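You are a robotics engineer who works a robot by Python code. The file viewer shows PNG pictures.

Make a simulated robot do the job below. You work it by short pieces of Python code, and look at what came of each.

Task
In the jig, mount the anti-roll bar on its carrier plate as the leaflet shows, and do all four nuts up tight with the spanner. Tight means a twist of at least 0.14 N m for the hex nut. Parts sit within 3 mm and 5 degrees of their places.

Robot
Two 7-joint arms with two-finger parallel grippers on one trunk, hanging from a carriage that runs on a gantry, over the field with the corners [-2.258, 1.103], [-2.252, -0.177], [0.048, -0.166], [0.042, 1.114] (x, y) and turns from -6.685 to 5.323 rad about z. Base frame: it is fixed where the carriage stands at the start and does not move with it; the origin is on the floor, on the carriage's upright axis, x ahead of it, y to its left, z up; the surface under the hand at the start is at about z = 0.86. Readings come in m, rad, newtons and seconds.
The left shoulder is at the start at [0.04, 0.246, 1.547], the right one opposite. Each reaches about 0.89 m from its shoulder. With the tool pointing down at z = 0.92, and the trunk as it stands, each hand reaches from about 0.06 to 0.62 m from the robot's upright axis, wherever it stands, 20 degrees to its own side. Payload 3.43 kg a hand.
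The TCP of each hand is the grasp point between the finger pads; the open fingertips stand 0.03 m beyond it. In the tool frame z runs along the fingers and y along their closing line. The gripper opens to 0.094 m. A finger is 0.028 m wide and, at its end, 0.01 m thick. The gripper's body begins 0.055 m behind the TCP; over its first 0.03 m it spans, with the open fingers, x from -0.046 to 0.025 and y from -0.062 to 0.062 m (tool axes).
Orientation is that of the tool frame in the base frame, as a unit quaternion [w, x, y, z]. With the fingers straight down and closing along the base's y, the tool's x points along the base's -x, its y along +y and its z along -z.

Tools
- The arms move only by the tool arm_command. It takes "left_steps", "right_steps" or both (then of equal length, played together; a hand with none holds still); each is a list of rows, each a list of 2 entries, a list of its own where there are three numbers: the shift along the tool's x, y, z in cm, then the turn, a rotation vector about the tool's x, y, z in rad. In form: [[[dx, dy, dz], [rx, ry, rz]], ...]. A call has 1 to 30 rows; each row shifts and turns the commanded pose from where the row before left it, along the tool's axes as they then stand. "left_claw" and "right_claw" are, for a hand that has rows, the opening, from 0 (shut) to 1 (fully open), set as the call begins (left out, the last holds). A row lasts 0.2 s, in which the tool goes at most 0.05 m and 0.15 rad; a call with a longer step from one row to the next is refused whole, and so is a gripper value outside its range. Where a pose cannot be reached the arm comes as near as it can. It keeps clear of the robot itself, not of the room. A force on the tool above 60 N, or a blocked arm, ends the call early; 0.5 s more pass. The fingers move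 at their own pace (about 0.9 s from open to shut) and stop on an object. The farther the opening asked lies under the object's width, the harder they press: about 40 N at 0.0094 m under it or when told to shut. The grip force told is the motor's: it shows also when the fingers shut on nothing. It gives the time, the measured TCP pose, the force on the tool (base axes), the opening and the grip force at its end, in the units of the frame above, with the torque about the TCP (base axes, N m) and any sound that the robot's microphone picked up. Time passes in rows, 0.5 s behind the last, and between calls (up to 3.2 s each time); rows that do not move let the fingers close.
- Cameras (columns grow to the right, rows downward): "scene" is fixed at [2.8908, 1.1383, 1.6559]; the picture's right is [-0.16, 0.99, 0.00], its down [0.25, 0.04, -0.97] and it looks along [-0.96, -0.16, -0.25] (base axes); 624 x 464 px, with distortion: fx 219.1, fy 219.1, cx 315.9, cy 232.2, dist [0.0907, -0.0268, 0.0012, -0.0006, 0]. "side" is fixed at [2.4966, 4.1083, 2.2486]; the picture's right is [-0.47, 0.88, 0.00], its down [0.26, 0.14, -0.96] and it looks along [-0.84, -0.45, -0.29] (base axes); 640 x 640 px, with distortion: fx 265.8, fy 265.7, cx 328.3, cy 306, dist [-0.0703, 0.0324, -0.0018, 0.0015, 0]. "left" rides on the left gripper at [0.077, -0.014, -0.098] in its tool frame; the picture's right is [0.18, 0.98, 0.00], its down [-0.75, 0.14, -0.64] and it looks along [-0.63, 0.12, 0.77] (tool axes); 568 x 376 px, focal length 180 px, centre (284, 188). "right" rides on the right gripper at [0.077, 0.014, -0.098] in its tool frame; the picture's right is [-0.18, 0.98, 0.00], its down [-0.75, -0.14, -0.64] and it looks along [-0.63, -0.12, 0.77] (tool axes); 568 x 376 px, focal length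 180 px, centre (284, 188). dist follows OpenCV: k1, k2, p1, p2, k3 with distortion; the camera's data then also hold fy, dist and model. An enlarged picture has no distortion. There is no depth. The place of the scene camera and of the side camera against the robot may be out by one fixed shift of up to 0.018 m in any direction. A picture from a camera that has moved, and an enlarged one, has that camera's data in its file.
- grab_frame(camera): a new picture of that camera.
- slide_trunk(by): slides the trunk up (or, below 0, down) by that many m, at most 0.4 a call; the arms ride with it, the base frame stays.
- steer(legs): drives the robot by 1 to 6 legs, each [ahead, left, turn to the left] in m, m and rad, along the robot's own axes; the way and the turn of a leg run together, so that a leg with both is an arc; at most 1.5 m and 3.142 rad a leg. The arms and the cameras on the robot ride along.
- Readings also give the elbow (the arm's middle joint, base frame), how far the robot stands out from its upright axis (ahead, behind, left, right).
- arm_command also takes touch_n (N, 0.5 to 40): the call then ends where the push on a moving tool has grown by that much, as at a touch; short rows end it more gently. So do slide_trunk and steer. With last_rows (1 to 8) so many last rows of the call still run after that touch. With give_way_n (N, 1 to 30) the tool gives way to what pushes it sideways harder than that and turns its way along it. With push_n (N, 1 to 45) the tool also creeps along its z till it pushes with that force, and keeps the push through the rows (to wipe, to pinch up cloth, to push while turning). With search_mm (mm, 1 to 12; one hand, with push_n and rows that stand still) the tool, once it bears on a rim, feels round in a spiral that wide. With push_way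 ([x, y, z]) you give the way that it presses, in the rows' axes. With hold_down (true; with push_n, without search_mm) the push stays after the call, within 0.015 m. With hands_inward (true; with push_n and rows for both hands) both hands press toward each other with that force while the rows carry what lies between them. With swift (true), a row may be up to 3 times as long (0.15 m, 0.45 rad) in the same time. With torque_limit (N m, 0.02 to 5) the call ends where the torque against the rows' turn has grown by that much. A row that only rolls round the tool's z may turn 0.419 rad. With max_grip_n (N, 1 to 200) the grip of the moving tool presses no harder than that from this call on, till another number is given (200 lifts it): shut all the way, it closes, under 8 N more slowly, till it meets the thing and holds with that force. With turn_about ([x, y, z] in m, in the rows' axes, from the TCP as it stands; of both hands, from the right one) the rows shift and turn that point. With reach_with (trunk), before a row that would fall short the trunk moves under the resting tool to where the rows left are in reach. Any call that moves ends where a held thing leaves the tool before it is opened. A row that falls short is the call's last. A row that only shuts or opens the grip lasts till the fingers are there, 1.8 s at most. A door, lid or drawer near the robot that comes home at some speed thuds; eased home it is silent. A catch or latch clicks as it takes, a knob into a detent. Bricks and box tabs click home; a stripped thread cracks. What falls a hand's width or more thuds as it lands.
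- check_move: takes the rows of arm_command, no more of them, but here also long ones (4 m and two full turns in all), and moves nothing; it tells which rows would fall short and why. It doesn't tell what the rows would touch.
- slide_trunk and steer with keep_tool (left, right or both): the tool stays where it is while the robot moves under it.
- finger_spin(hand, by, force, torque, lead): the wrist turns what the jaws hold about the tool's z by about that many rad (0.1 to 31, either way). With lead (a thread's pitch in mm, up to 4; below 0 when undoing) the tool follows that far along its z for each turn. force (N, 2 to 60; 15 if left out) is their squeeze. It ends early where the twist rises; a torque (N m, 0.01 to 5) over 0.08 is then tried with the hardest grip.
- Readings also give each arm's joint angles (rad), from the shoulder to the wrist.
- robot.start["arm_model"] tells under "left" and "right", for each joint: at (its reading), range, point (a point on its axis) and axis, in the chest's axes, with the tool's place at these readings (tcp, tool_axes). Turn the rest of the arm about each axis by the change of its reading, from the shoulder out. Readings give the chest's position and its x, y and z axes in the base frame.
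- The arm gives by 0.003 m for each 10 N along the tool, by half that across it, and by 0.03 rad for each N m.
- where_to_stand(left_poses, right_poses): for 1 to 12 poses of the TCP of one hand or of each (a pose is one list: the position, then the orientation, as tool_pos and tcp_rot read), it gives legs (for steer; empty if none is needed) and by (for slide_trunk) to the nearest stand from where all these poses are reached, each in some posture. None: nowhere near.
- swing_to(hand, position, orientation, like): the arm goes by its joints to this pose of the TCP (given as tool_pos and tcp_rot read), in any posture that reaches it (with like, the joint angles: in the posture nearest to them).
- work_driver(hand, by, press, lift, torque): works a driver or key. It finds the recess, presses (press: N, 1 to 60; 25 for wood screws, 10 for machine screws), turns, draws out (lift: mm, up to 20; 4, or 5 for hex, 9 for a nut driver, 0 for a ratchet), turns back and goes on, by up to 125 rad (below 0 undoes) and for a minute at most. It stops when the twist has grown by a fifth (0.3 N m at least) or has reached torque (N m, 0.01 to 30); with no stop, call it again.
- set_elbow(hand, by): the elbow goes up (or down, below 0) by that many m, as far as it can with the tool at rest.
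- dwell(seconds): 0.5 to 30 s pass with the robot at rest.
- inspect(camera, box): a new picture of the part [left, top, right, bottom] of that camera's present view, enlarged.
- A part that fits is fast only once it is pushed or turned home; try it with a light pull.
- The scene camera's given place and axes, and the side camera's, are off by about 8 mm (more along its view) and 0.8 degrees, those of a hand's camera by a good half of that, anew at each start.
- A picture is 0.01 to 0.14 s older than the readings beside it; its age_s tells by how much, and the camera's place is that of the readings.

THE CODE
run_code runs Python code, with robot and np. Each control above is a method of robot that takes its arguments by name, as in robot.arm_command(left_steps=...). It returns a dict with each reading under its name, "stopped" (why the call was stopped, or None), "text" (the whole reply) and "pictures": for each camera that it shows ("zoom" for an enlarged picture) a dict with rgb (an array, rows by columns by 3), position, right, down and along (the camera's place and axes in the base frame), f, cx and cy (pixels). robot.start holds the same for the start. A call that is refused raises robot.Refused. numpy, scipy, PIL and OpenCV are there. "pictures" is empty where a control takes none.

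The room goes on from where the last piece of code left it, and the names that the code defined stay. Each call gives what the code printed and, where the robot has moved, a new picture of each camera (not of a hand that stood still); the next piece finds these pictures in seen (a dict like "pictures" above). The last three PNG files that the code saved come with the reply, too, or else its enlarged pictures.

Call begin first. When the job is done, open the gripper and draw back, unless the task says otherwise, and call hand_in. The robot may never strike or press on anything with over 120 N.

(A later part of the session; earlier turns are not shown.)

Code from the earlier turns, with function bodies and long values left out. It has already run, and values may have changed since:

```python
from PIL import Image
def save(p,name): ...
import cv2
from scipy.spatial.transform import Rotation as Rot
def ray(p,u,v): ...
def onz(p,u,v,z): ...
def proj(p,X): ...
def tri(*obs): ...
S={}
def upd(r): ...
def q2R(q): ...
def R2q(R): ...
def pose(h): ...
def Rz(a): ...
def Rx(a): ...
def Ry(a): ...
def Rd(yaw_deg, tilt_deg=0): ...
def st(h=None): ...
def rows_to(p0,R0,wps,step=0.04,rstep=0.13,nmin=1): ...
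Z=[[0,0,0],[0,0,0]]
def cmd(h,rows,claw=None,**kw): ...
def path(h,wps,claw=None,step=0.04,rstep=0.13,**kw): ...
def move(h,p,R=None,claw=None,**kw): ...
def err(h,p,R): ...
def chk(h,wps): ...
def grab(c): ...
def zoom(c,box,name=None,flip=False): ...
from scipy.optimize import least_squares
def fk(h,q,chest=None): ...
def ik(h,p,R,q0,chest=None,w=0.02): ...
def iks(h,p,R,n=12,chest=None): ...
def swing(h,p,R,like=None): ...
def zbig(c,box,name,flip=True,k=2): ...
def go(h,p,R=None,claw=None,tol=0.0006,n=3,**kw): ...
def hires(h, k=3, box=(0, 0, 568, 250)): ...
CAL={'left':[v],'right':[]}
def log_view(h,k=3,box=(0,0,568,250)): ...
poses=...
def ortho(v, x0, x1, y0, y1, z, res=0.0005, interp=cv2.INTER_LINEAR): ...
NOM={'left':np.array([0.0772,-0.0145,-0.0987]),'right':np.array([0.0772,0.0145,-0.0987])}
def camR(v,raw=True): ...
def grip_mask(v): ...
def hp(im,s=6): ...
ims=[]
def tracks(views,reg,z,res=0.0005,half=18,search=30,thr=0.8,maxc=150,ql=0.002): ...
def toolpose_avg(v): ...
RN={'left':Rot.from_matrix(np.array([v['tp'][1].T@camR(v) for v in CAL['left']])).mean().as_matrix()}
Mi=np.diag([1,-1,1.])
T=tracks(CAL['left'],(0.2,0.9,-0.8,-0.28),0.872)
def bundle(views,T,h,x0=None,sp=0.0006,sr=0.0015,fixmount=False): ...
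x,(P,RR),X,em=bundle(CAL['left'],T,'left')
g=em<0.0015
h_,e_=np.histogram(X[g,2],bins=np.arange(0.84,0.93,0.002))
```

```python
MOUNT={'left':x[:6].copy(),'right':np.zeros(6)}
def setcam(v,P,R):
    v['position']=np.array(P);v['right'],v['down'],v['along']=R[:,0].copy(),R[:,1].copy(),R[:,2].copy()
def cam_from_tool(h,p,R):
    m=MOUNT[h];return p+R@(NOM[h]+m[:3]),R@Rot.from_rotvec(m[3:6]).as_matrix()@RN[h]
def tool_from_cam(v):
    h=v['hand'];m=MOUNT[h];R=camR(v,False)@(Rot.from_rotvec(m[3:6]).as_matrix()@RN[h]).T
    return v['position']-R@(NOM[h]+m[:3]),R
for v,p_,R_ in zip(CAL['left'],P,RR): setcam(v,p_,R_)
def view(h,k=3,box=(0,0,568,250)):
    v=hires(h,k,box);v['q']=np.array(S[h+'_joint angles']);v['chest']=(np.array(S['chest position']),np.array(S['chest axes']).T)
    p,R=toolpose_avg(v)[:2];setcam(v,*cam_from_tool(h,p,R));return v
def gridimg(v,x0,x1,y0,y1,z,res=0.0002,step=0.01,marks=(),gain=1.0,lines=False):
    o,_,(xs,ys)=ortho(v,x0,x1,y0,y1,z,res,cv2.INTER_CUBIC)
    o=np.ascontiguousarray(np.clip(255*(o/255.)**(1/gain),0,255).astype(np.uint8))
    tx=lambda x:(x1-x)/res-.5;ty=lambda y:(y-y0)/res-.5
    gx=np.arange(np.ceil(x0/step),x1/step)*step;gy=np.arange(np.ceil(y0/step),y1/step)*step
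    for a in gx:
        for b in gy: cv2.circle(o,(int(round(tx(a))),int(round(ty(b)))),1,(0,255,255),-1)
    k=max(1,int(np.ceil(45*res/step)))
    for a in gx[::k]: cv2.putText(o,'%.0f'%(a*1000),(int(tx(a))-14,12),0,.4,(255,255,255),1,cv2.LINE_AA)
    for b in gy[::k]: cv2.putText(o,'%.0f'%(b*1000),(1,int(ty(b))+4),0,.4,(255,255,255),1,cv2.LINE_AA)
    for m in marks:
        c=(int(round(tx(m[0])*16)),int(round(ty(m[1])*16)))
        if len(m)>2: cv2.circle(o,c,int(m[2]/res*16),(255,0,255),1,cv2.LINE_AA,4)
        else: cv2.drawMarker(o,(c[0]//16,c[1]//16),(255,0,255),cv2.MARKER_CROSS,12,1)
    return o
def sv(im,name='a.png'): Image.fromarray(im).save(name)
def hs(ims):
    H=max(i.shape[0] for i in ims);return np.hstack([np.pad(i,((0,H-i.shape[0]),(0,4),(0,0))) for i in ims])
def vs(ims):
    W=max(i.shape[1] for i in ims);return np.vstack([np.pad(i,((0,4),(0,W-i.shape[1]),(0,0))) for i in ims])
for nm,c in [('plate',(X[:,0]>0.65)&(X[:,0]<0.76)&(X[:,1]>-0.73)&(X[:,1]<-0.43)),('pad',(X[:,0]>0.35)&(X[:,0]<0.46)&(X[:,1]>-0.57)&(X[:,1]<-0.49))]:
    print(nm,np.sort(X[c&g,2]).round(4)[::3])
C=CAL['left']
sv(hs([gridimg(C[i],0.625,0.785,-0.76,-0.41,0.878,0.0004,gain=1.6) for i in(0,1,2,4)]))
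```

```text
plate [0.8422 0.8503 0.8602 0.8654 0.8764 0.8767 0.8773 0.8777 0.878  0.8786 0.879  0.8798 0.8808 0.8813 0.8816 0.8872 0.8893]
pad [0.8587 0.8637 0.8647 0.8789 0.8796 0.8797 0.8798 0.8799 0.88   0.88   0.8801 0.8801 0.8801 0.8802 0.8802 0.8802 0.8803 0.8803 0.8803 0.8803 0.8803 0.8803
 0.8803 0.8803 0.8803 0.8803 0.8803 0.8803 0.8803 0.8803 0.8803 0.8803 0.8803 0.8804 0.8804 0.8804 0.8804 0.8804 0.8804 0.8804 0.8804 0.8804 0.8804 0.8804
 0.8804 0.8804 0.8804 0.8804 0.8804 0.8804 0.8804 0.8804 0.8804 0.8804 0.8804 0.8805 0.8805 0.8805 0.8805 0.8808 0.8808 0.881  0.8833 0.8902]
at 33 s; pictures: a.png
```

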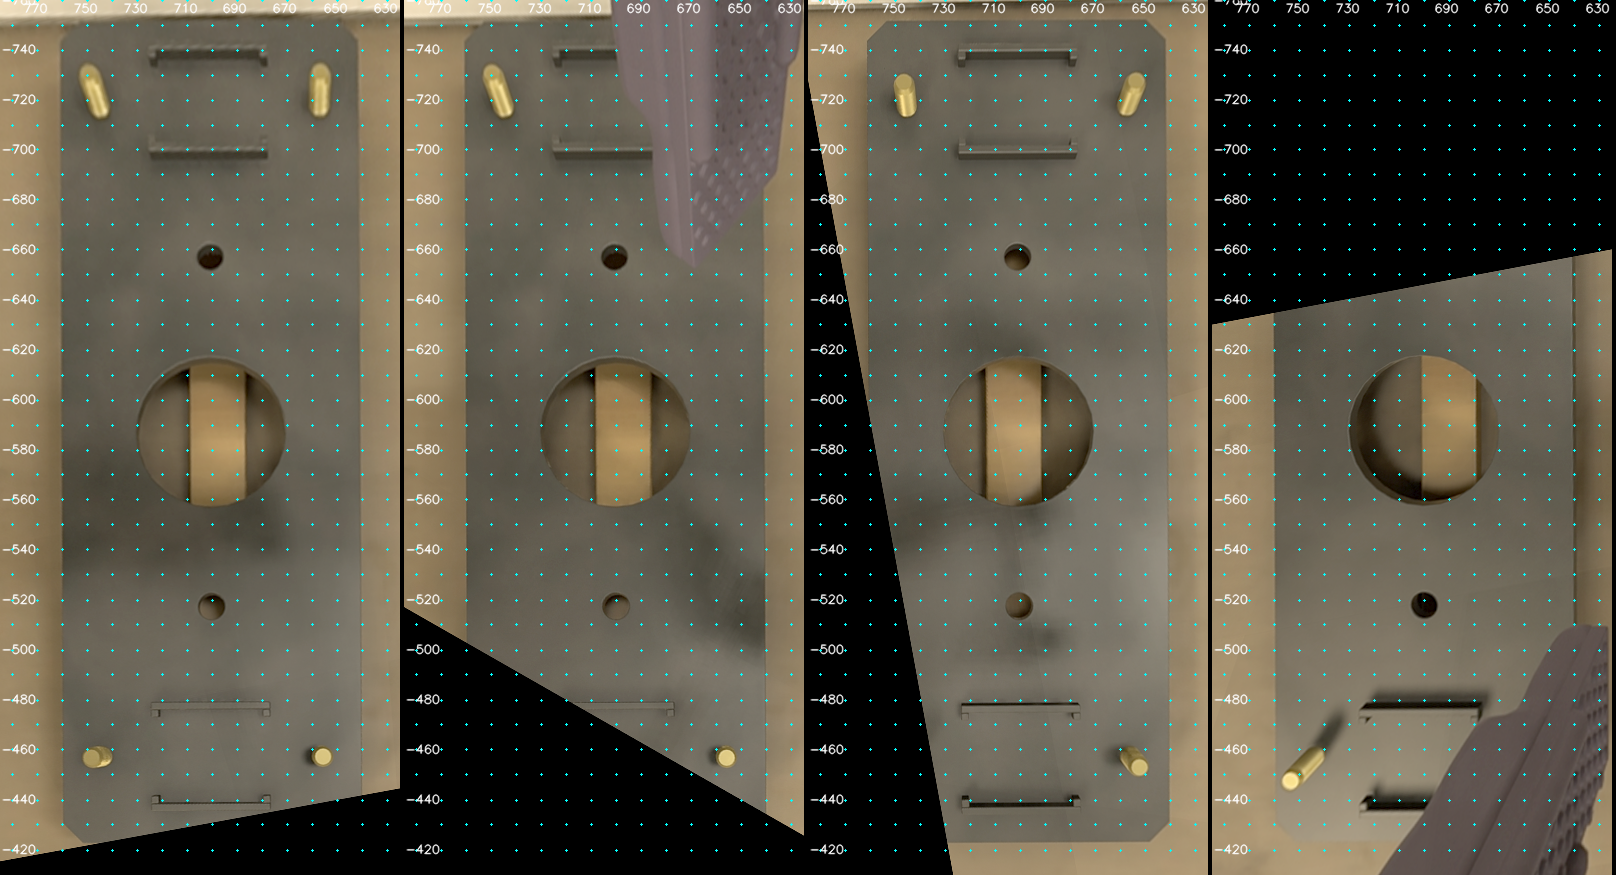

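```python
for p,R in [([0.33,-0.55,0.98],Rd(-180,0)),([0.30,-0.56,0.98],Rd(-95,0)),([0.20,-0.53,0.98],Rd(-180,10)),([0.27,-0.53,0.99],Rd(-260,0))]:
    move('left',p,R); upd(robot.dwell(seconds=0.5))
    CAL['left'].append(view('left'))
move('left',[0.42,-0.53,0.95],Rd(-180,0),claw=0.0);upd(robot.dwell(seconds=0.8))
go('left',[0.42,-0.53,0.922],Rd(-180,0));st('left')
vc=view('left',k=4,box=(200,80,380,230));sv(vc['rgb'],'b.png')
C=CAL['left']
sv(vs([gridimg(C[i],0.1,0.5,-0.59,-0.47,0.8803,0.0003,gain=1.4) for i in(7,8,10)]))
```

```text
left p [ 0.4203 -0.5304  0.9227] yaw -179.77 z [ 0.004  0.002 -1.   ] F [0.4, 0.2, -0.3] M [-0.01, -0.02, -0.01] open 0.0 grip 31.4
  t 50.0 stopped None
at 50 s; pictures: scene, left, side, b.png, a.png
```

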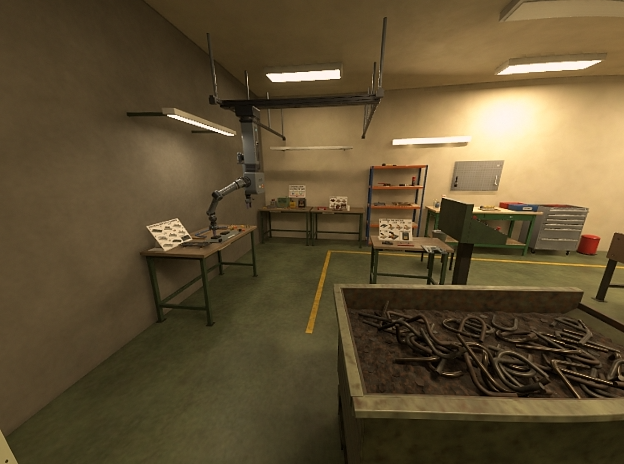

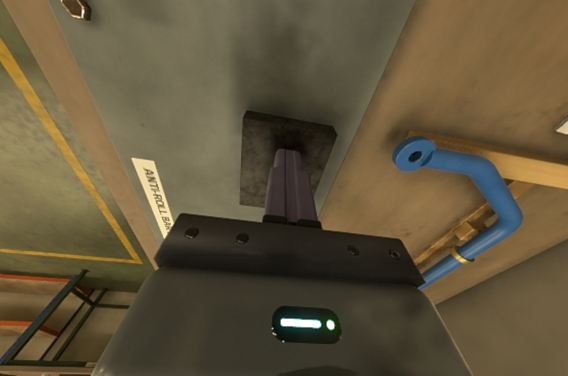

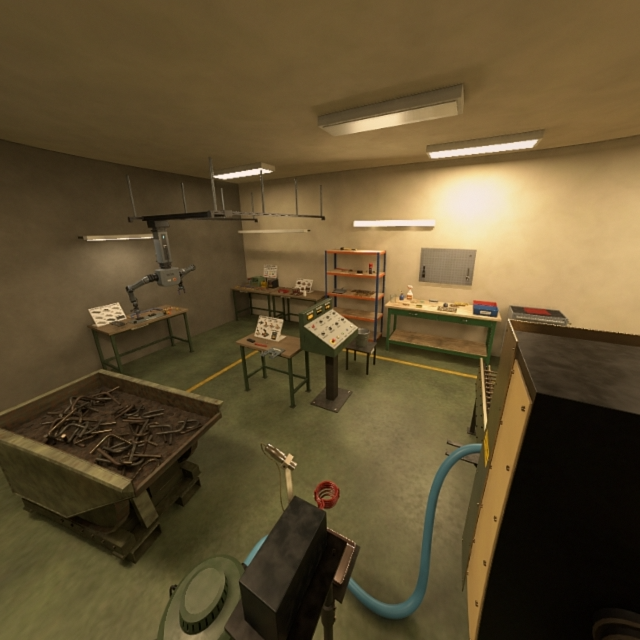

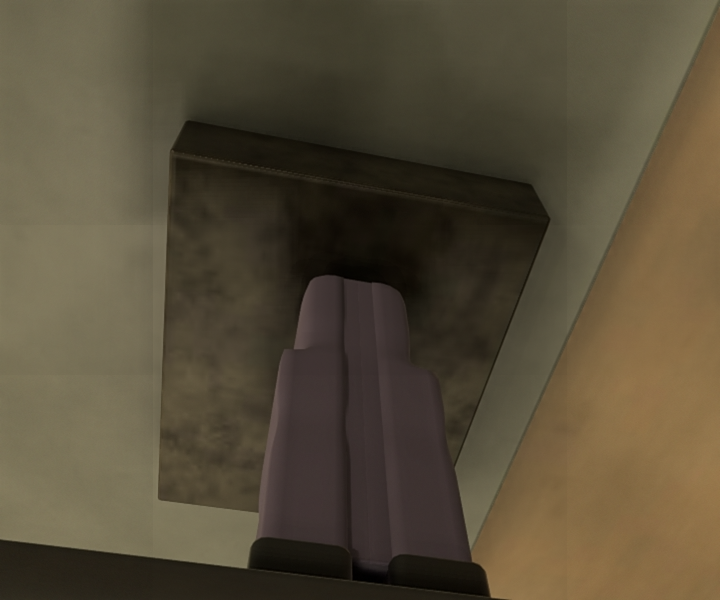

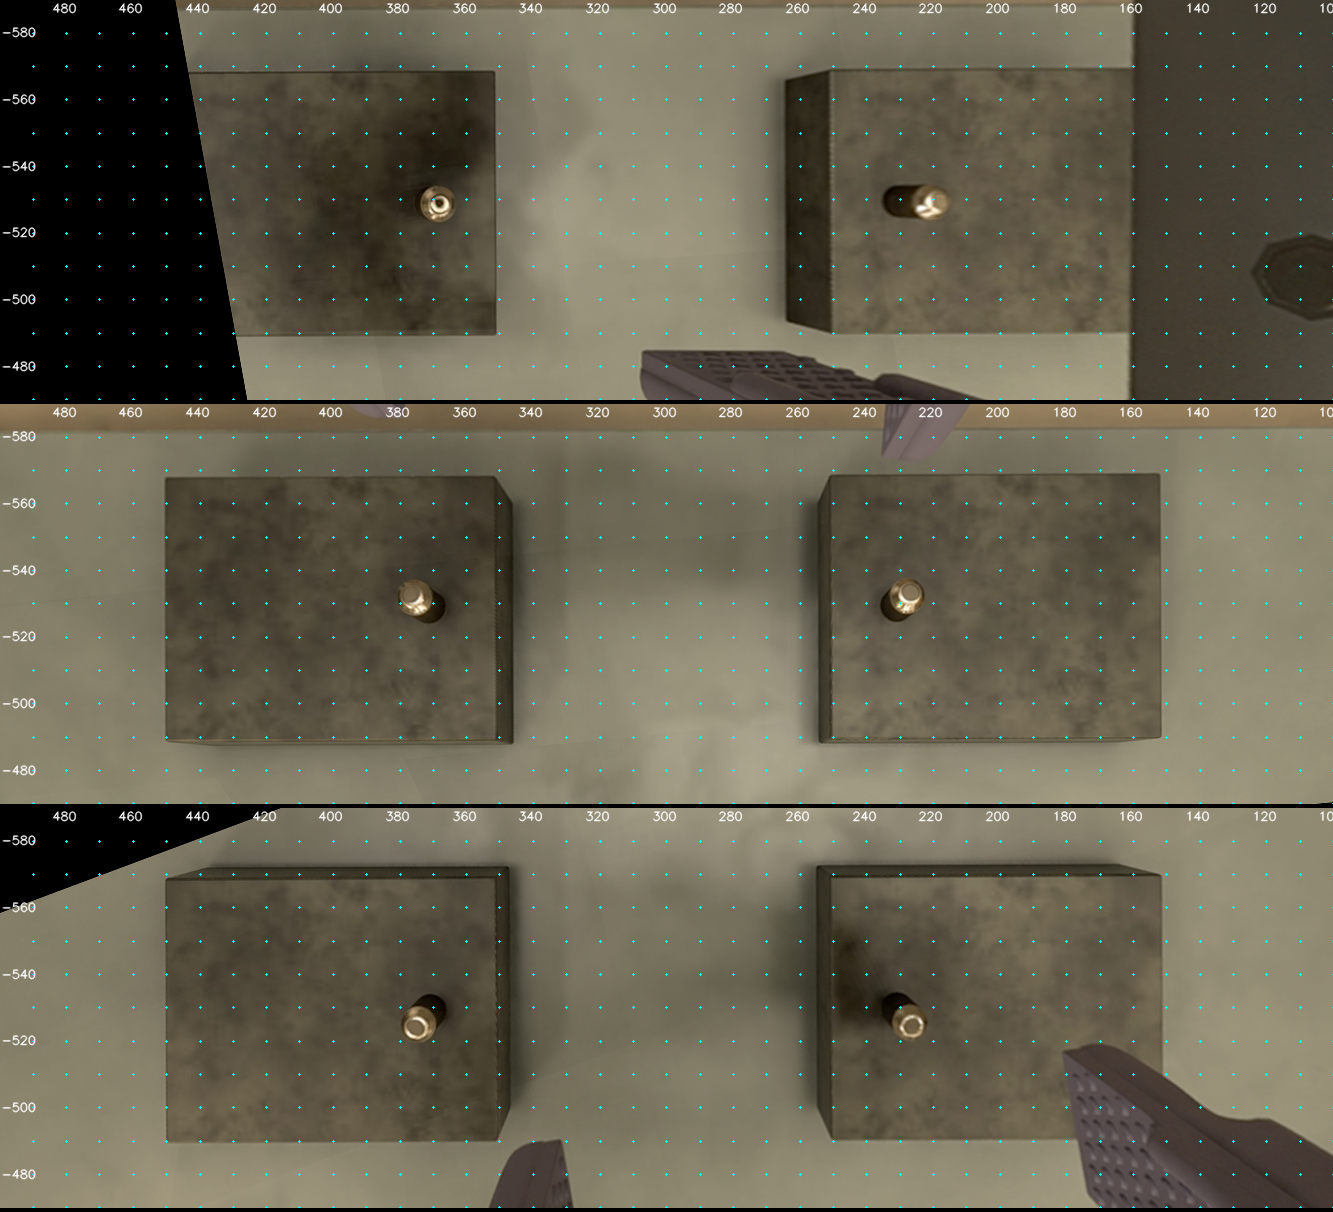

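```python
def down(h,d,touch=2.0,stepmm=1.0,**kw):
    p,R=pose(h);n=int(np.ceil(abs(d)*1000/stepmm-1e-6));n=min(n,30)
    dv=R.T@np.array([0,0,-d])/n*100
    a=dict(kw); 
    if touch: a['touch_n']=touch
    return cmd(h,[[[float(t) for t in dv],[0,0,0]]]*n,**a)
def shift(h,d,n=None,**kw):
    p,R=pose(h);d=np.array(d,float)
    if n is None: n=max(1,int(np.ceil(np.linalg.norm(d)/0.03)))
    return cmd(h,[[[float(t) for t in R.T@d/n*100],[0,0,0]]]*n,**kw)
r=down('left',0.02,touch=2,stepmm=0.7);print(r['text'])
r=upd(robot.dwell(seconds=1));st('left')
vt=view('left',k=3,box=(0,0,568,250));vt['closed']=True
print(toolpose_avg(vt)[2])
shift('left',[0,0,0.05]);st('left')
T=tracks(CAL['left']+[vt],(0.1,0.9,-0.8,-0.28),0.875,search=14)
print(len(T))
x,(P,RR),X,em=bundle(CAL['left']+[vt],T,'left',x0=MOUNT['left'])
g=em<0.001
c=(X[:,0]>0.35)&(X[:,0]<0.46)&(X[:,1]>-0.57)&(X[:,1]<-0.49)
print('pad z',np.median(X[c&g,2]))
```

```text
STOPPED: stopped in row 18 (left hand): the force on the tool changed by as much as was asked; the commanded pose now lies on the row's line, as far along as the tool got
time: 54.2
left_tool_pos: [0.4212, -0.5297, 0.9102]
left_tcp_rot: [-0.001, 1.0, 0.002, 0.002]
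left_ft_force: [-0.1, 0.3, 0.2]
left_moment: [0.0, 0.01, 0.01]
left_opening: 0.0
left_grip_force: 31.2
left_joint angles: [0.972, 0.813, -1.916, 1.267, -0.705, -0.175, 0.426]
left_elbow: [0.5101, -0.369, 1.3938]
right_tool_pos: [-0.3374, -0.4163, 1.1635]
right_tcp_rot: [0.001, 0.697, 0.717, 0.0]
right_ft_force: [-0.4, -0.2, 1.2]
right_moment: [0.02, -0.03, 0.02]
right_opening: 0.0939
right_grip_force: 0.1
right_joint angles: [-0.803, 1.822, 0.201, 2.332, -0.984, -0.272, 2.377]
right_elbow: [-0.5337, -0.2802, 1.5863]
left joints allow a turn about the tool's z of: [3.665, -6.109]
trunk travel left (down, up): [-0.7, 0.081]
robot x, y, heading: [0.036, -0.1401, -1.54]
stands out: [0.462, 0.094, 0.548, 0.653]
chest position: [0.0352, -0.1398, 1.5468]
chest axes: [[0.0282, -0.9996, 0.0], [0.9996, 0.0282, 0.0], [0.0, 0.0, 1.0]]
stopped in row 18 (left hand): the force on the tool changed by as much as was asked; the commanded pose now lies on the row's line, as far along as the tool got
left p [ 0.4212 -0.5297  0.9102] yaw -179.77 z [ 0.004  0.002 -1.   ] F [0.1, -0.9, -0.1] M [-0.06, 0.02, -0.02] open 0.0 grip 30.8
  t 55.2 stopped None
[array([ 0.4212, -0.5297,  0.9102]), array([ 0.4222, -0.5298,  0.9106]), array([ 0.4216, -0.53  ,  0.91  ])]
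left p [ 0.4243 -0.5289  0.9592] yaw -179.77 z [ 0.006  0.    -1.   ] F [0.1, -0.5, -0.3] M [0.01, -0.02, 0.02] open 0.0 grip 31.1
  t 56.1 stopped None
746
mount [ 0.0054 -0.0027 -0.0051  0.0017  0.0019  0.0043] sd [0.0003 0.0003 0.0015 0.0008 0.001  0.0013] median err mrad 0.17627684546655345 inl 0.9101876675603218
[[-0.3333  0.2908 -0.3241  0.5899  0.4613  0.2025]
 [ 0.2137 -0.096   0.6864 -0.0011  0.3012  0.1903]
 [-0.1107  0.0531 -0.1059 -0.0743 -0.2155 -0.0749]
 [-0.2618 -0.3884  0.0935 -0.1511  0.3945  0.3025]
 [ 0.2859  0.2748 -0.1353  0.2258 -0.3411 -0.4217]
 [ 0.121  -0.5238  0.012  -1.0591  0.0392  0.3477]
 [-0.1164  0.2572  0.1209  0.2272 -0.02   -0.6592]
 [-0.1017 -0.139  -0.1469  0.0673  0.2401 -0.0563]
 [-0.1467 -0.2563  0.2948 -0.1059  0.1173  0.3118]
 [ 0.0614  0.2046 -0.3539  0.1373 -0.0765 -0.0781]
 [-0.047   0.1814  0.1575  0.0976 -0.0893  0.5091]
 [ 0.4357  0.1416 -0.299   0.0213 -0.1937 -0.2765]]
pad z 0.8807811077499064
at 56 s; pictures: scene, left, side, 221_zoom.png, 222_zoom.png, 223_zoom.png
```

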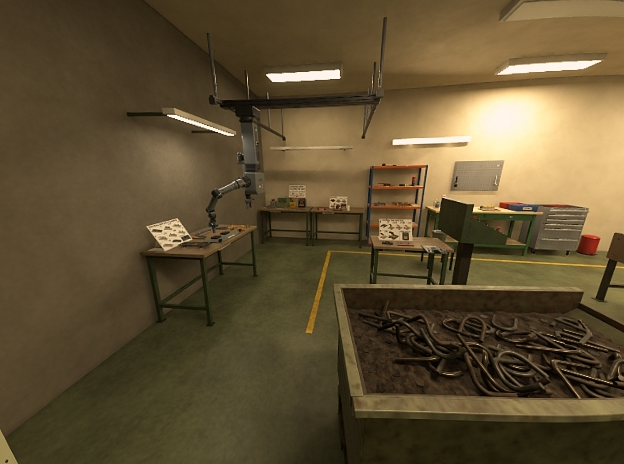

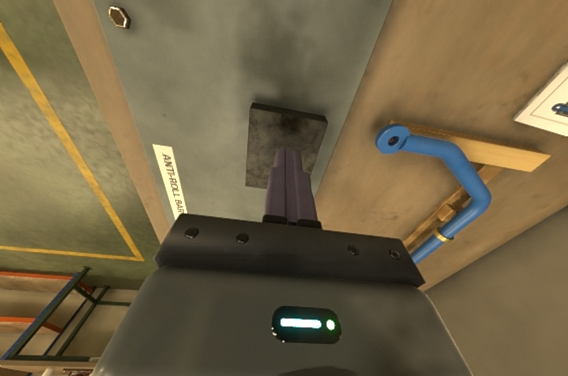

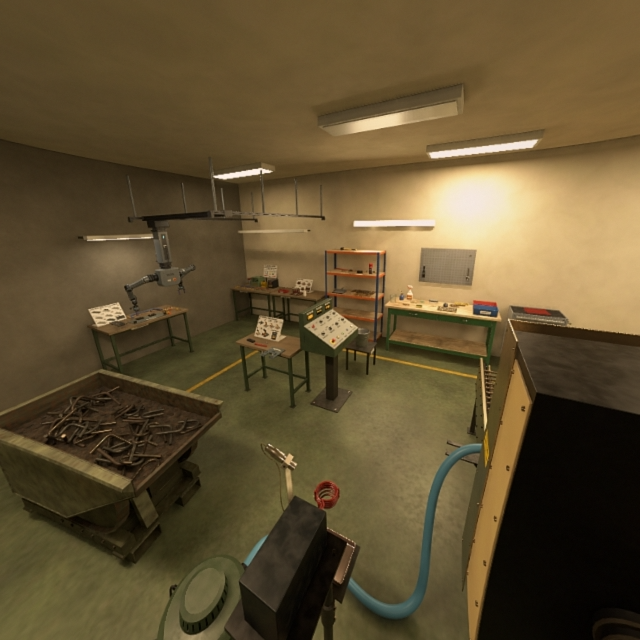

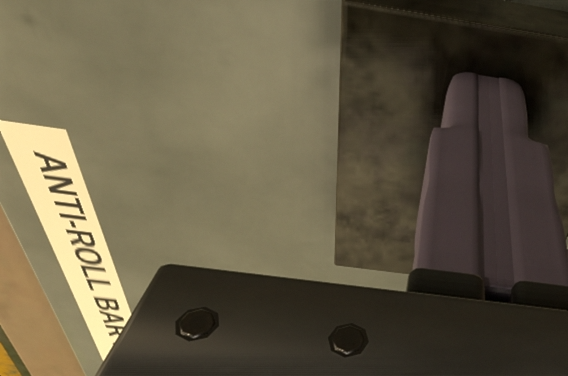

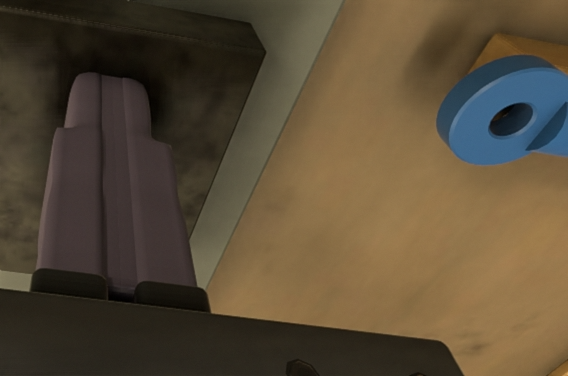

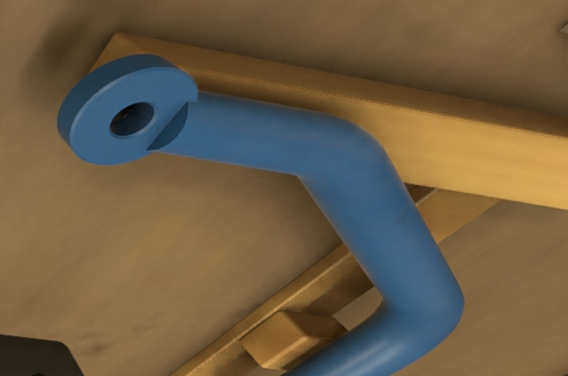

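```python
MOUNT['left']=x[:6].copy()
for v,p_,R_ in zip(CAL['left']+[vt],P,RR): setcam(v,p_,R_)
def in_frame(v,o,B):
    # the view, with its camera expressed in a frame with origin o and axes B (columns)
    w=dict(v);w['position']=B.T@(v['position']-o)
    for k in('right','down','along'): w[k]=B.T@v[k]
    return w
def toolview(v):
    p,R=tool_from_cam(v);return in_frame(v,p,R)
move('left',[0.655,-0.587,0.97],Rd(-90,0),claw=1.0);upd(robot.dwell(seconds=0.5))
vf=view('left',k=5,box=(150,120,420,240))
p,R=tool_from_cam(vf)
B=R@np.array([[1,0,0],[0,0,1],[0,1,0.]])  # x, z, y
w=in_frame(vf,p,B)
sv(hs([gridimg(w,-0.03,0.03,-0.05,0.04,0.047,0.0001,step=0.005,gain=1.8),gridimg(w,-0.03,0.03,-0.05,0.04,-0.047,0.0001,step=0.005,gain=1.8)]))
sv(vf['rgb'],'b.png')
```

```text
at 60 s; pictures: scene, left, side, a.png, b.png
```

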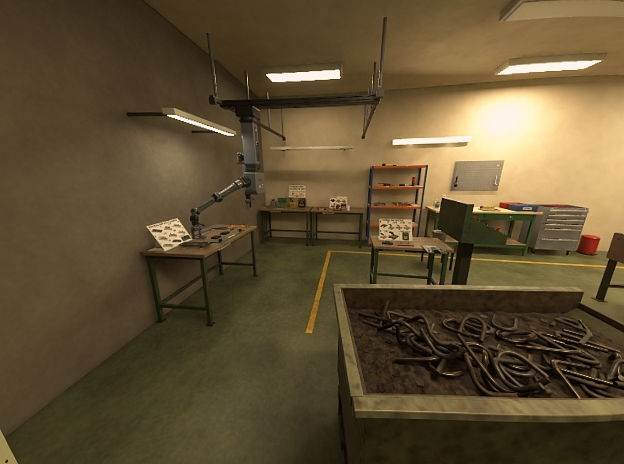

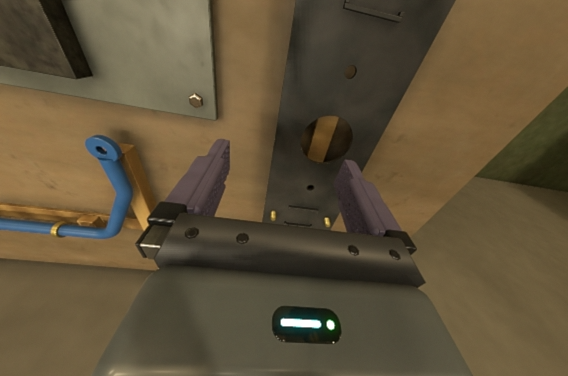

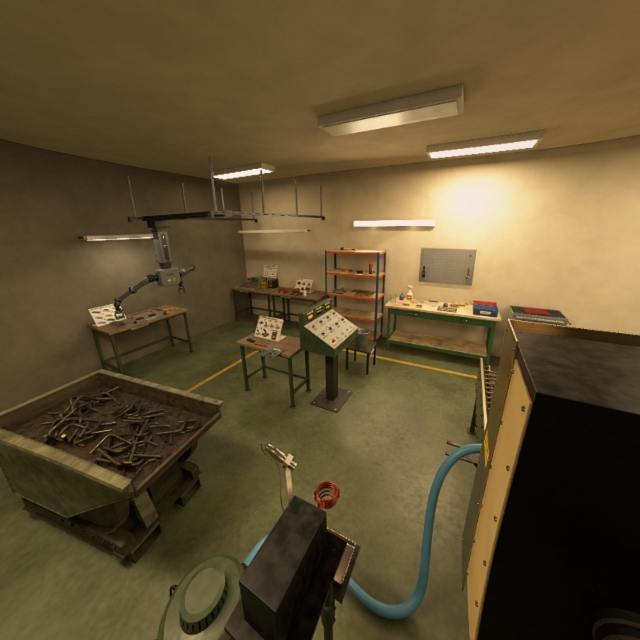

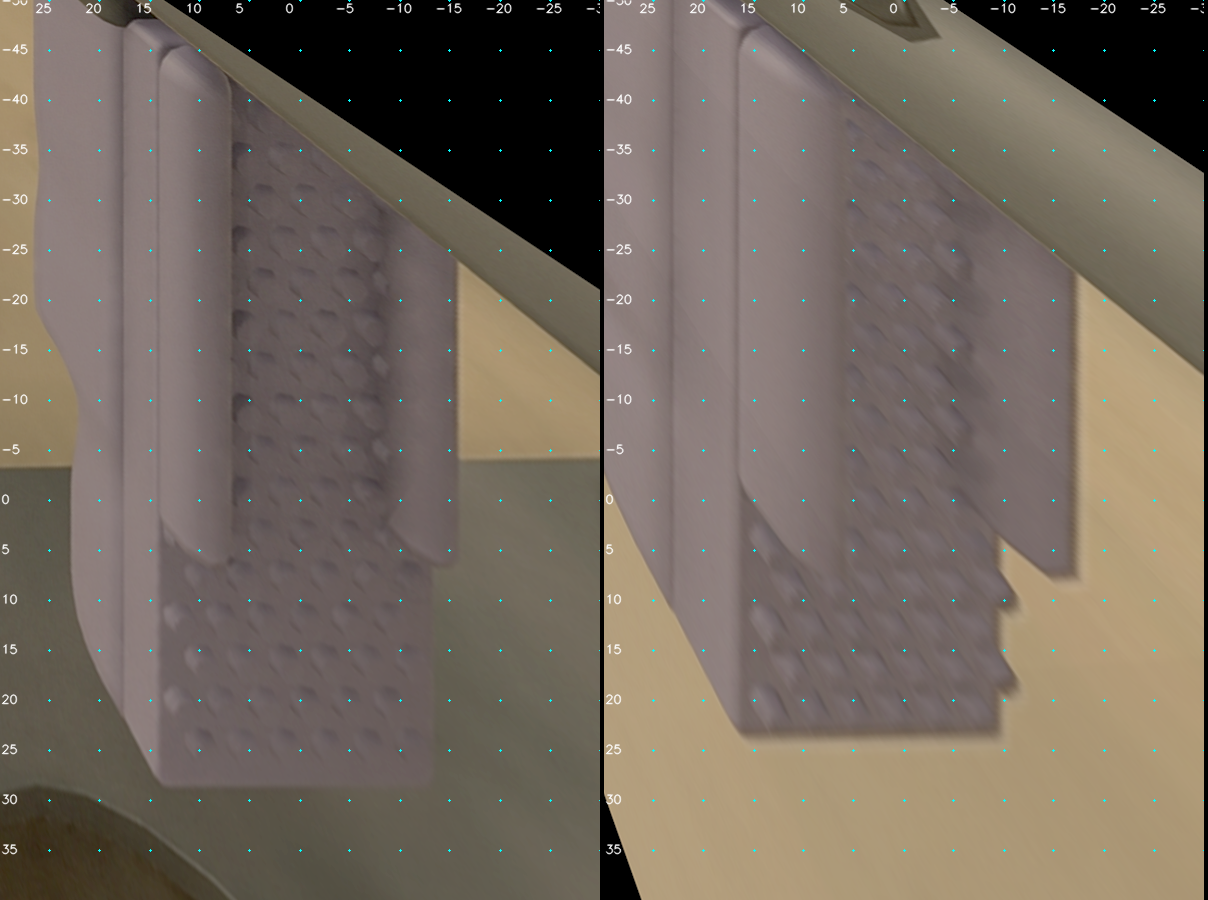

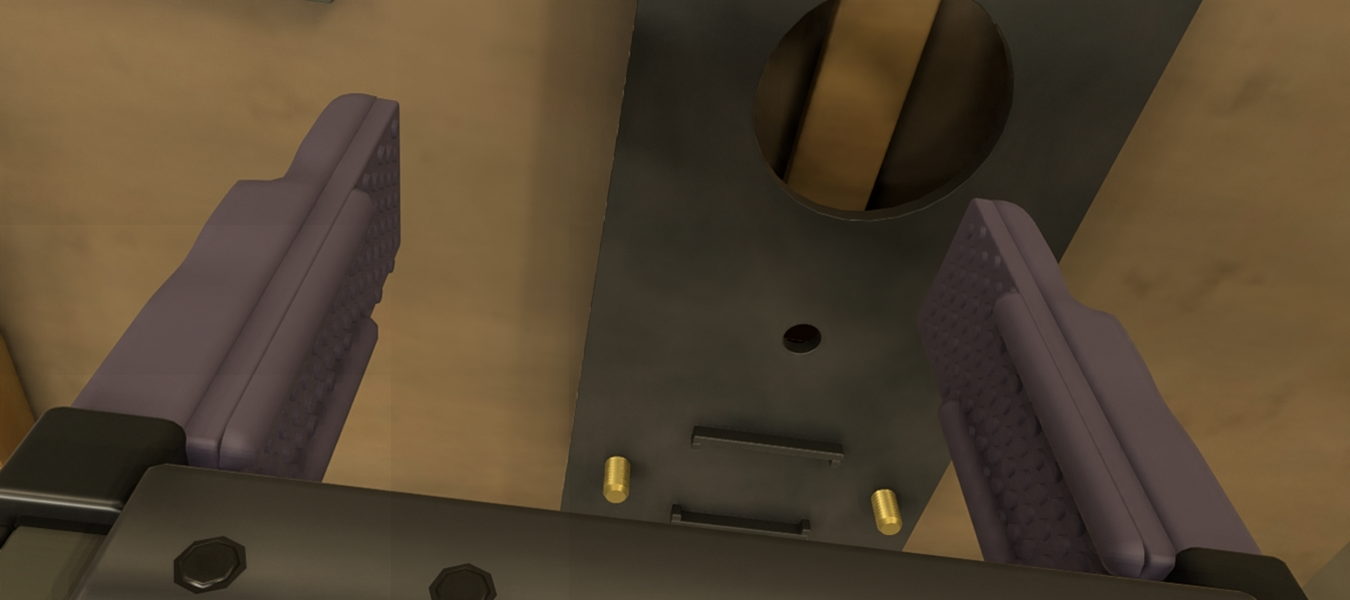

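```python
def setclaw(h,w,n=1,**kw):
    return cmd(h,[Z]*n,claw=np.clip(w/0.094,0,1),**kw)
setclaw('left',0.056)
go('left',[0.6573,-0.5875,0.92],Rd(-89.75,0));st('left')
r=down('left',0.030,touch=4,stepmm=2);st('left')
v=view('left',k=3,box=(100,0,480,250));sv(v['rgb'])
```

```text
left p [ 0.6544 -0.5844  0.9281] yaw -89.68 z [-0.0042 -0.0043 -1.    ] F [0.4, -0.2, -0.9] M [-0.02, -0.01, 0.01] open 0.0561 grip 0.1
  t 64.4 stopped None
left p [ 0.6515 -0.5855  0.9257] yaw -90.00 z [-0.0057 -0.0028 -1.    ] F [0.6, 1.0, 0.8] M [-0.02, -0.01, 0.01] open 0.0561 grip 0.2
  t 65.1 stopped None
at 65 s; pictures: scene, left, side, a.png
```

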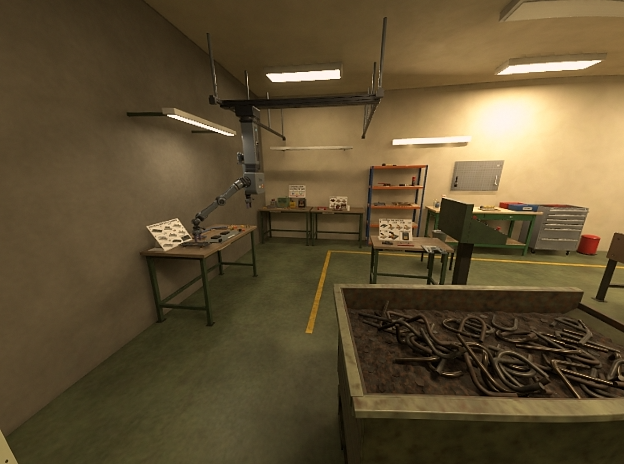

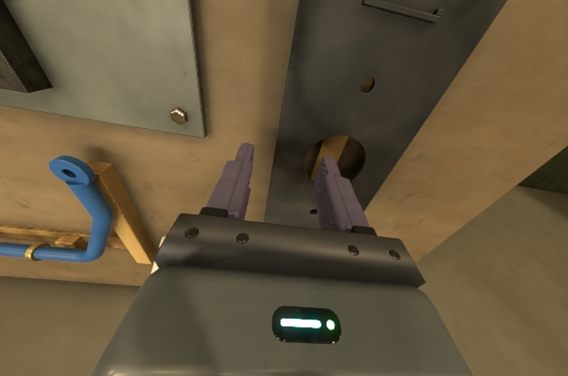

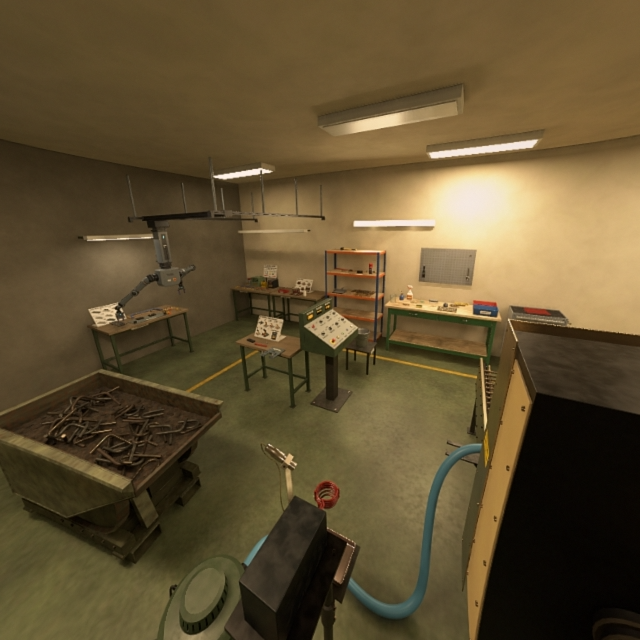

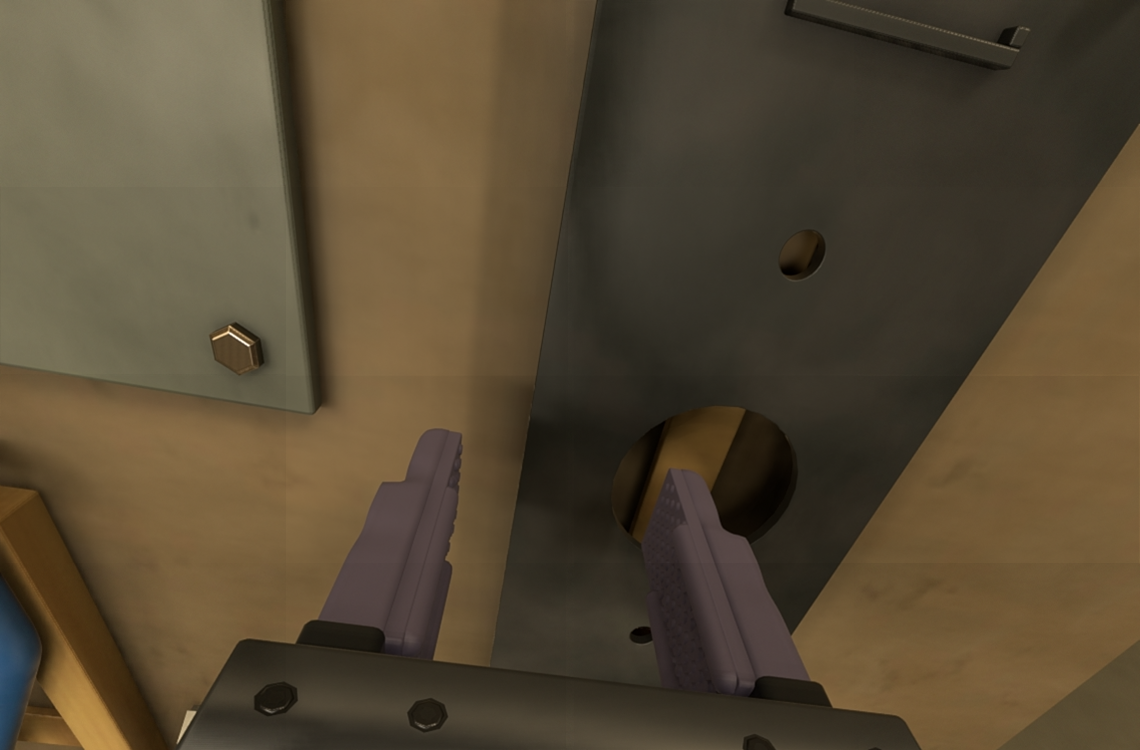

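```python
print(r['text'])
move('left',[0.64,-0.57,0.99],Rd(-89.75,0));st('left')
r=upd(robot.slide_trunk(by=-0.14,keep_tool='both'));print(r['text'])
```

```text
time: 65.1
left_tool_pos: [0.6515, -0.5855, 0.9257]
left_tcp_rot: [-0.001, 0.707, 0.707, -0.003]
left_ft_force: [0.6, 1.0, 0.8]
left_moment: [-0.02, -0.01, 0.01]
left_opening: 0.0561
left_grip_force: 0.2
left_joint angles: [0.878, 0.572, -2.546, 0.176, -0.202, 0.812, 2.175]
left_elbow: [0.4594, -0.3776, 1.3395]
left hand out of reach, approached as far as the arm can: row 2 (row 2: joint 3 at its end (1 is at the shoulder); short by 0.003 m and 0.0 rad)
right_tool_pos: [-0.3372, -0.4154, 1.1618]
right_tcp_rot: [0.001, 0.697, 0.717, 0.0]
right_ft_force: [0.6, 0.3, -0.4]
right_moment: [-0.02, -0.04, -0.02]
right_opening: 0.0939
right_grip_force: 0.2
right_joint angles: [-0.799, 1.82, 0.199, 2.334, -0.988, -0.272, 2.379]
right_elbow: [-0.5327, -0.2825, 1.5866]
left joints allow a turn about the tool's z of: [5.061, -0.873]
trunk travel left (down, up): [-0.7, 0.081]
robot x, y, heading: [0.036, -0.1401, -1.54]
stands out: [0.516, 0.094, 0.659, 0.653]
chest position: [0.0349, -0.1382, 1.5459]
chest axes: [[0.0282, -0.9996, -0.0001], [0.9996, 0.0282, -0.0001], [0.0002, -0.0001, 1.0]]
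left p [ 0.6398 -0.5673  0.9918] yaw -89.68 z [ 0.0057 -0.0028 -1.    ] F [-0.7, -0.3, -0.2] M [0.02, 0.0, -0.01] open 0.0561 grip 0.0
  t 66.1 stopped None
time: 70.9
left_tool_pos: [0.6411, -0.5673, 0.9952]
left_tcp_rot: [0.003, 0.705, 0.71, 0.001]
left_ft_force: [0.2, -0.5, 0.1]
left_moment: [0.03, 0.02, 0.01]
left_opening: 0.0561
left_grip_force: 0.1
left_joint angles: [1.408, 1.173, -1.946, 1.182, -1.054, 0.127, 1.606]
left_elbow: [0.5867, -0.3203, 1.3965]
right_tool_pos: [-0.3371, -0.4156, 1.1622]
right_tcp_rot: [0.001, 0.697, 0.717, 0.0]
right_ft_force: [1.3, 0.3, 0.0]
right_moment: [-0.03, 0.0, -0.03]
right_opening: 0.0939
right_grip_force: 0.1
right_joint angles: [0.038, 1.7, -0.112, 2.501, -1.424, 0.019, 2.492]
right_elbow: [-0.547, -0.2277, 1.4715]
right hand out of reach, approached as far as the arm can: row 1
trunk travel left (down, up): [-0.582, 0.199]
robot x, y, heading: [0.036, -0.1401, -1.54]
stands out: [0.49, 0.094, 0.642, 0.658]
chest position: [0.035, -0.1394, 1.4311]
chest axes: [[0.0282, -0.9996, 0.0001], [0.9996, 0.0282, 0.0], [0.0, 0.0001, 1.0]]
at 71 s; pictures: scene, left, side
```

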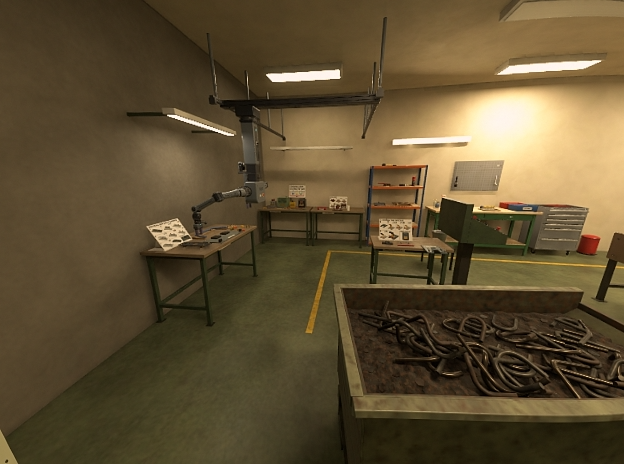

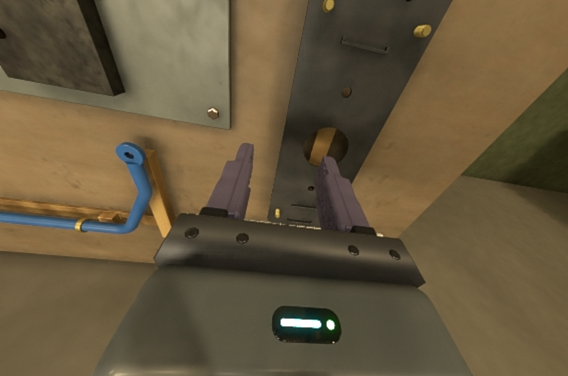

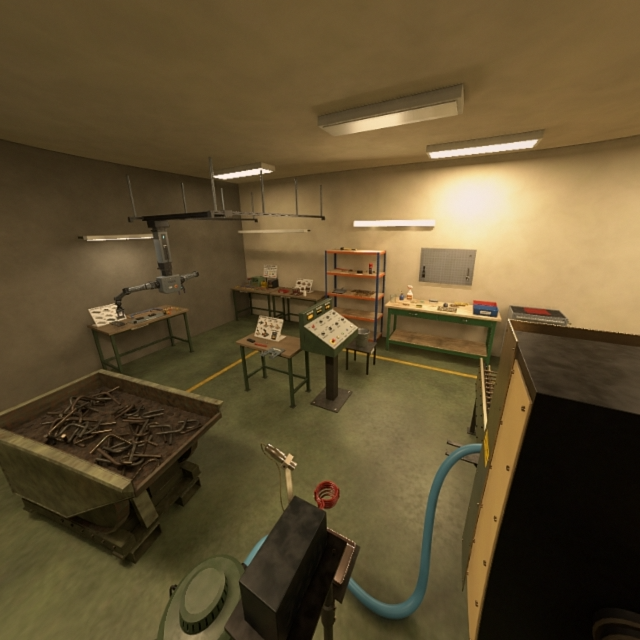

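```python
import re
STD=('time:','left_','right_','trunk travel','robot x','stands out','chest ','left joints allow','right joints allow')
def extra(r):
    ex=[l for l in r['text'].split('\n') if not l.startswith(STD)]
    if ex: print('   >>',' | '.join(ex))
    return ex
def cmd(h,rows,claw=None,**kw):
    a={h+'_steps':rows}
    if claw is not None: a[h+'_claw']=float(claw)
    r=upd(robot.arm_command(**a,**kw));r['ex']=extra(r);r['short']='out of reach' in r['text']
    return r
def chk(h,wps):
    p,R=pose(h);rows=rows_to(p,R,wps,0.08,0.3)
    if len(rows)>30: rows=rows_to(p,R,wps,0.3,0.8)
    return robot.check_move(**{h+'_steps':rows})['text']
Ra=Rd(-89.75);Rb=Rd(-179.75)
print(chk('left',[([0.6573,-0.5875,0.885],Ra),([0.6573,-0.5875,0.97],Ra),([0.6,-0.51,0.97],Ra),([0.3003,-0.486,0.97],Rb),([0.3003,-0.486,0.89],Rb)]))
go('left',[0.6573,-0.5875,0.92],Ra);st('left')
r=down('left',0.030,touch=4,stepmm=2);st('left');print(S['left_joint angles'])
v=view('left',k=3,box=(100,0,480,250));sv(v['rgb'])
```

```text
every row is in reach
left p [ 0.6574 -0.5866  0.9199] yaw -90.16 z [ 0.0042 -0.0042 -1.    ] F [0.0, 0.8, 0.5] M [0.02, -0.01, -0.02] open 0.0561 grip 0.1
  t 73.2 stopped None
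left p [ 0.6589 -0.5871  0.892 ] yaw -90.00 z [ 0.0042 -0.0042 -1.    ] F [-0.8, -0.2, -0.1] M [-0.03, 0.05, 0.04] open 0.0561 grip 0.0
  t 76.7 stopped None
[1.129, 0.874, -1.962, 0.667, -0.848, 0.344, 1.525]
at 77 s; pictures: scene, left, side, a.png
```

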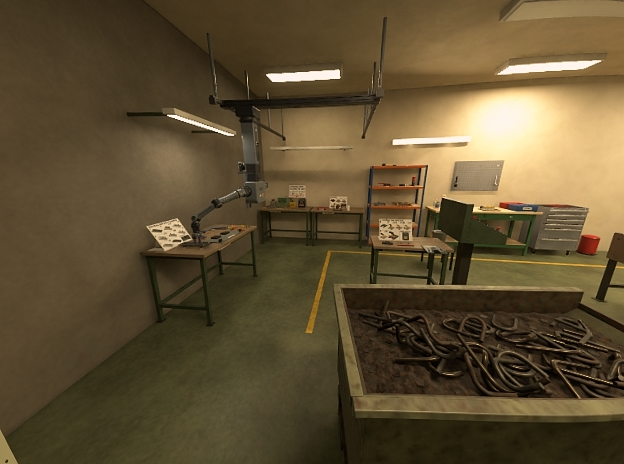

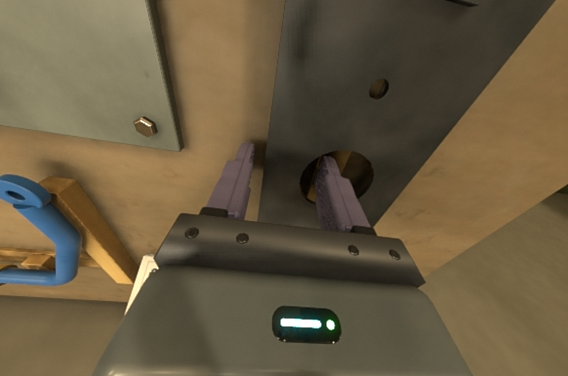

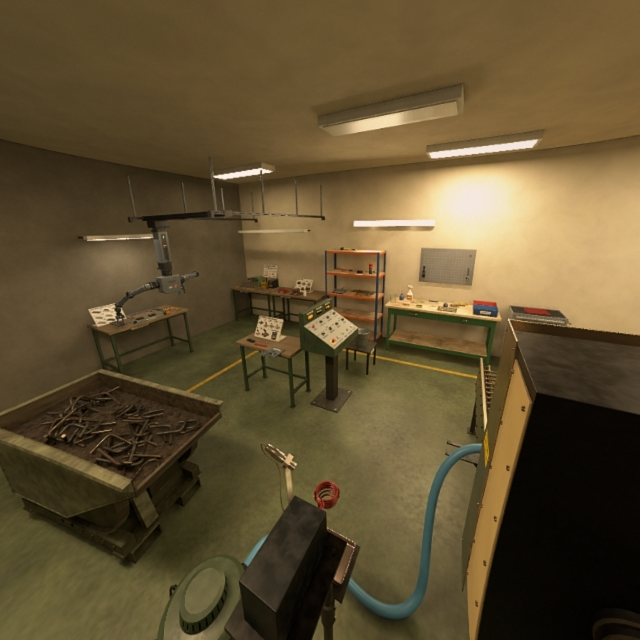

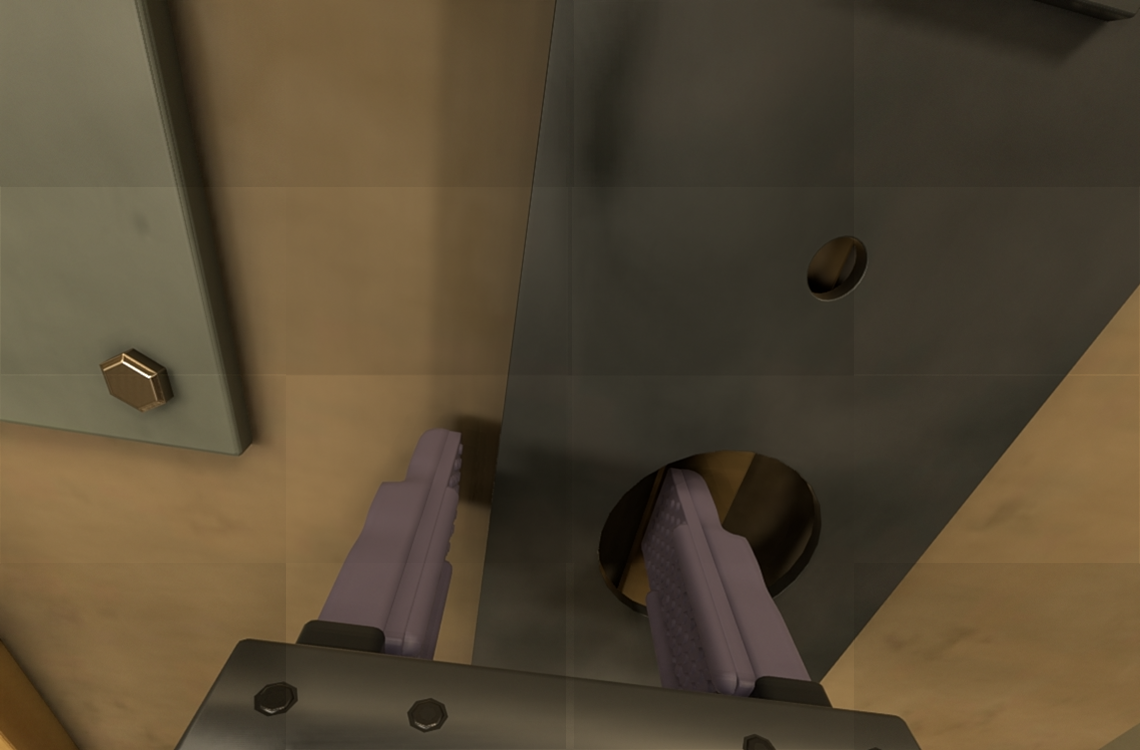

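```python
shift('left',[-0.001,0,-0.001]);st('left')
setclaw('left',0,n=6,max_grip_n=10);st('left')
setclaw('left',0,n=4,max_grip_n=200);st('left')
for i in range(3):
    shift('left',[0,0,0.004],n=4);r=upd(robot.dwell(seconds=0.6));st('left')
v=view('left',k=3,box=(100,0,480,250));sv(v['rgb'])
zoom('side',[100,305,145,335],'b.png');
```

```text
left p [ 0.6576 -0.5876  0.8903] yaw -90.16 z [ 0.0042 -0.0042 -1.    ] F [-0.6, -0.8, 0.3] M [0.01, 0.02, -0.02] open 0.0561 grip 0.0
  t 77.3 stopped None
left p [ 0.6591 -0.5875  0.889 ] yaw -90.00 z [ 0.0014 -0.0042 -1.    ] F [0.1, 0.4, 0.0] M [0.01, 0.01, 0.01] open 0.0336 grip 11.8
  t 80.5 stopped None
left p [ 0.6591 -0.5875  0.889 ] yaw -90.00 z [ 0.0014 -0.0042 -1.    ] F [0.0, 0.1, -0.3] M [0.0, 0.01, 0.03] open 0.0332 grip 39.2
  t 81.4 stopped None
left p [ 0.6573 -0.586   0.8893] yaw -90.16 z [-0.0014 -0.0071 -1.    ] F [0.4, -0.7, -6.2] M [0.02, 0.15, -0.04] open 0.0332 grip 39.0
  t 83.1 stopped None
left p [ 0.6565 -0.587   0.8932] yaw -90.00 z [-0.0113 -0.0085 -0.9999] F [-0.7, -0.7, -12.2] M [-0.11, 0.38, -0.01] open 0.0332 grip 39.3
  t 84.6 stopped None
left p [ 0.6563 -0.5859  0.8954] yaw -89.84 z [-0.0155 -0.0071 -0.9999] F [-0.3, -0.3, -13.0] M [0.21, 0.46, 0.01] open 0.0333 grip 39.3
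  t 86.3 stopped None
at 86 s; pictures: scene, left, side, a.png, b.png
```

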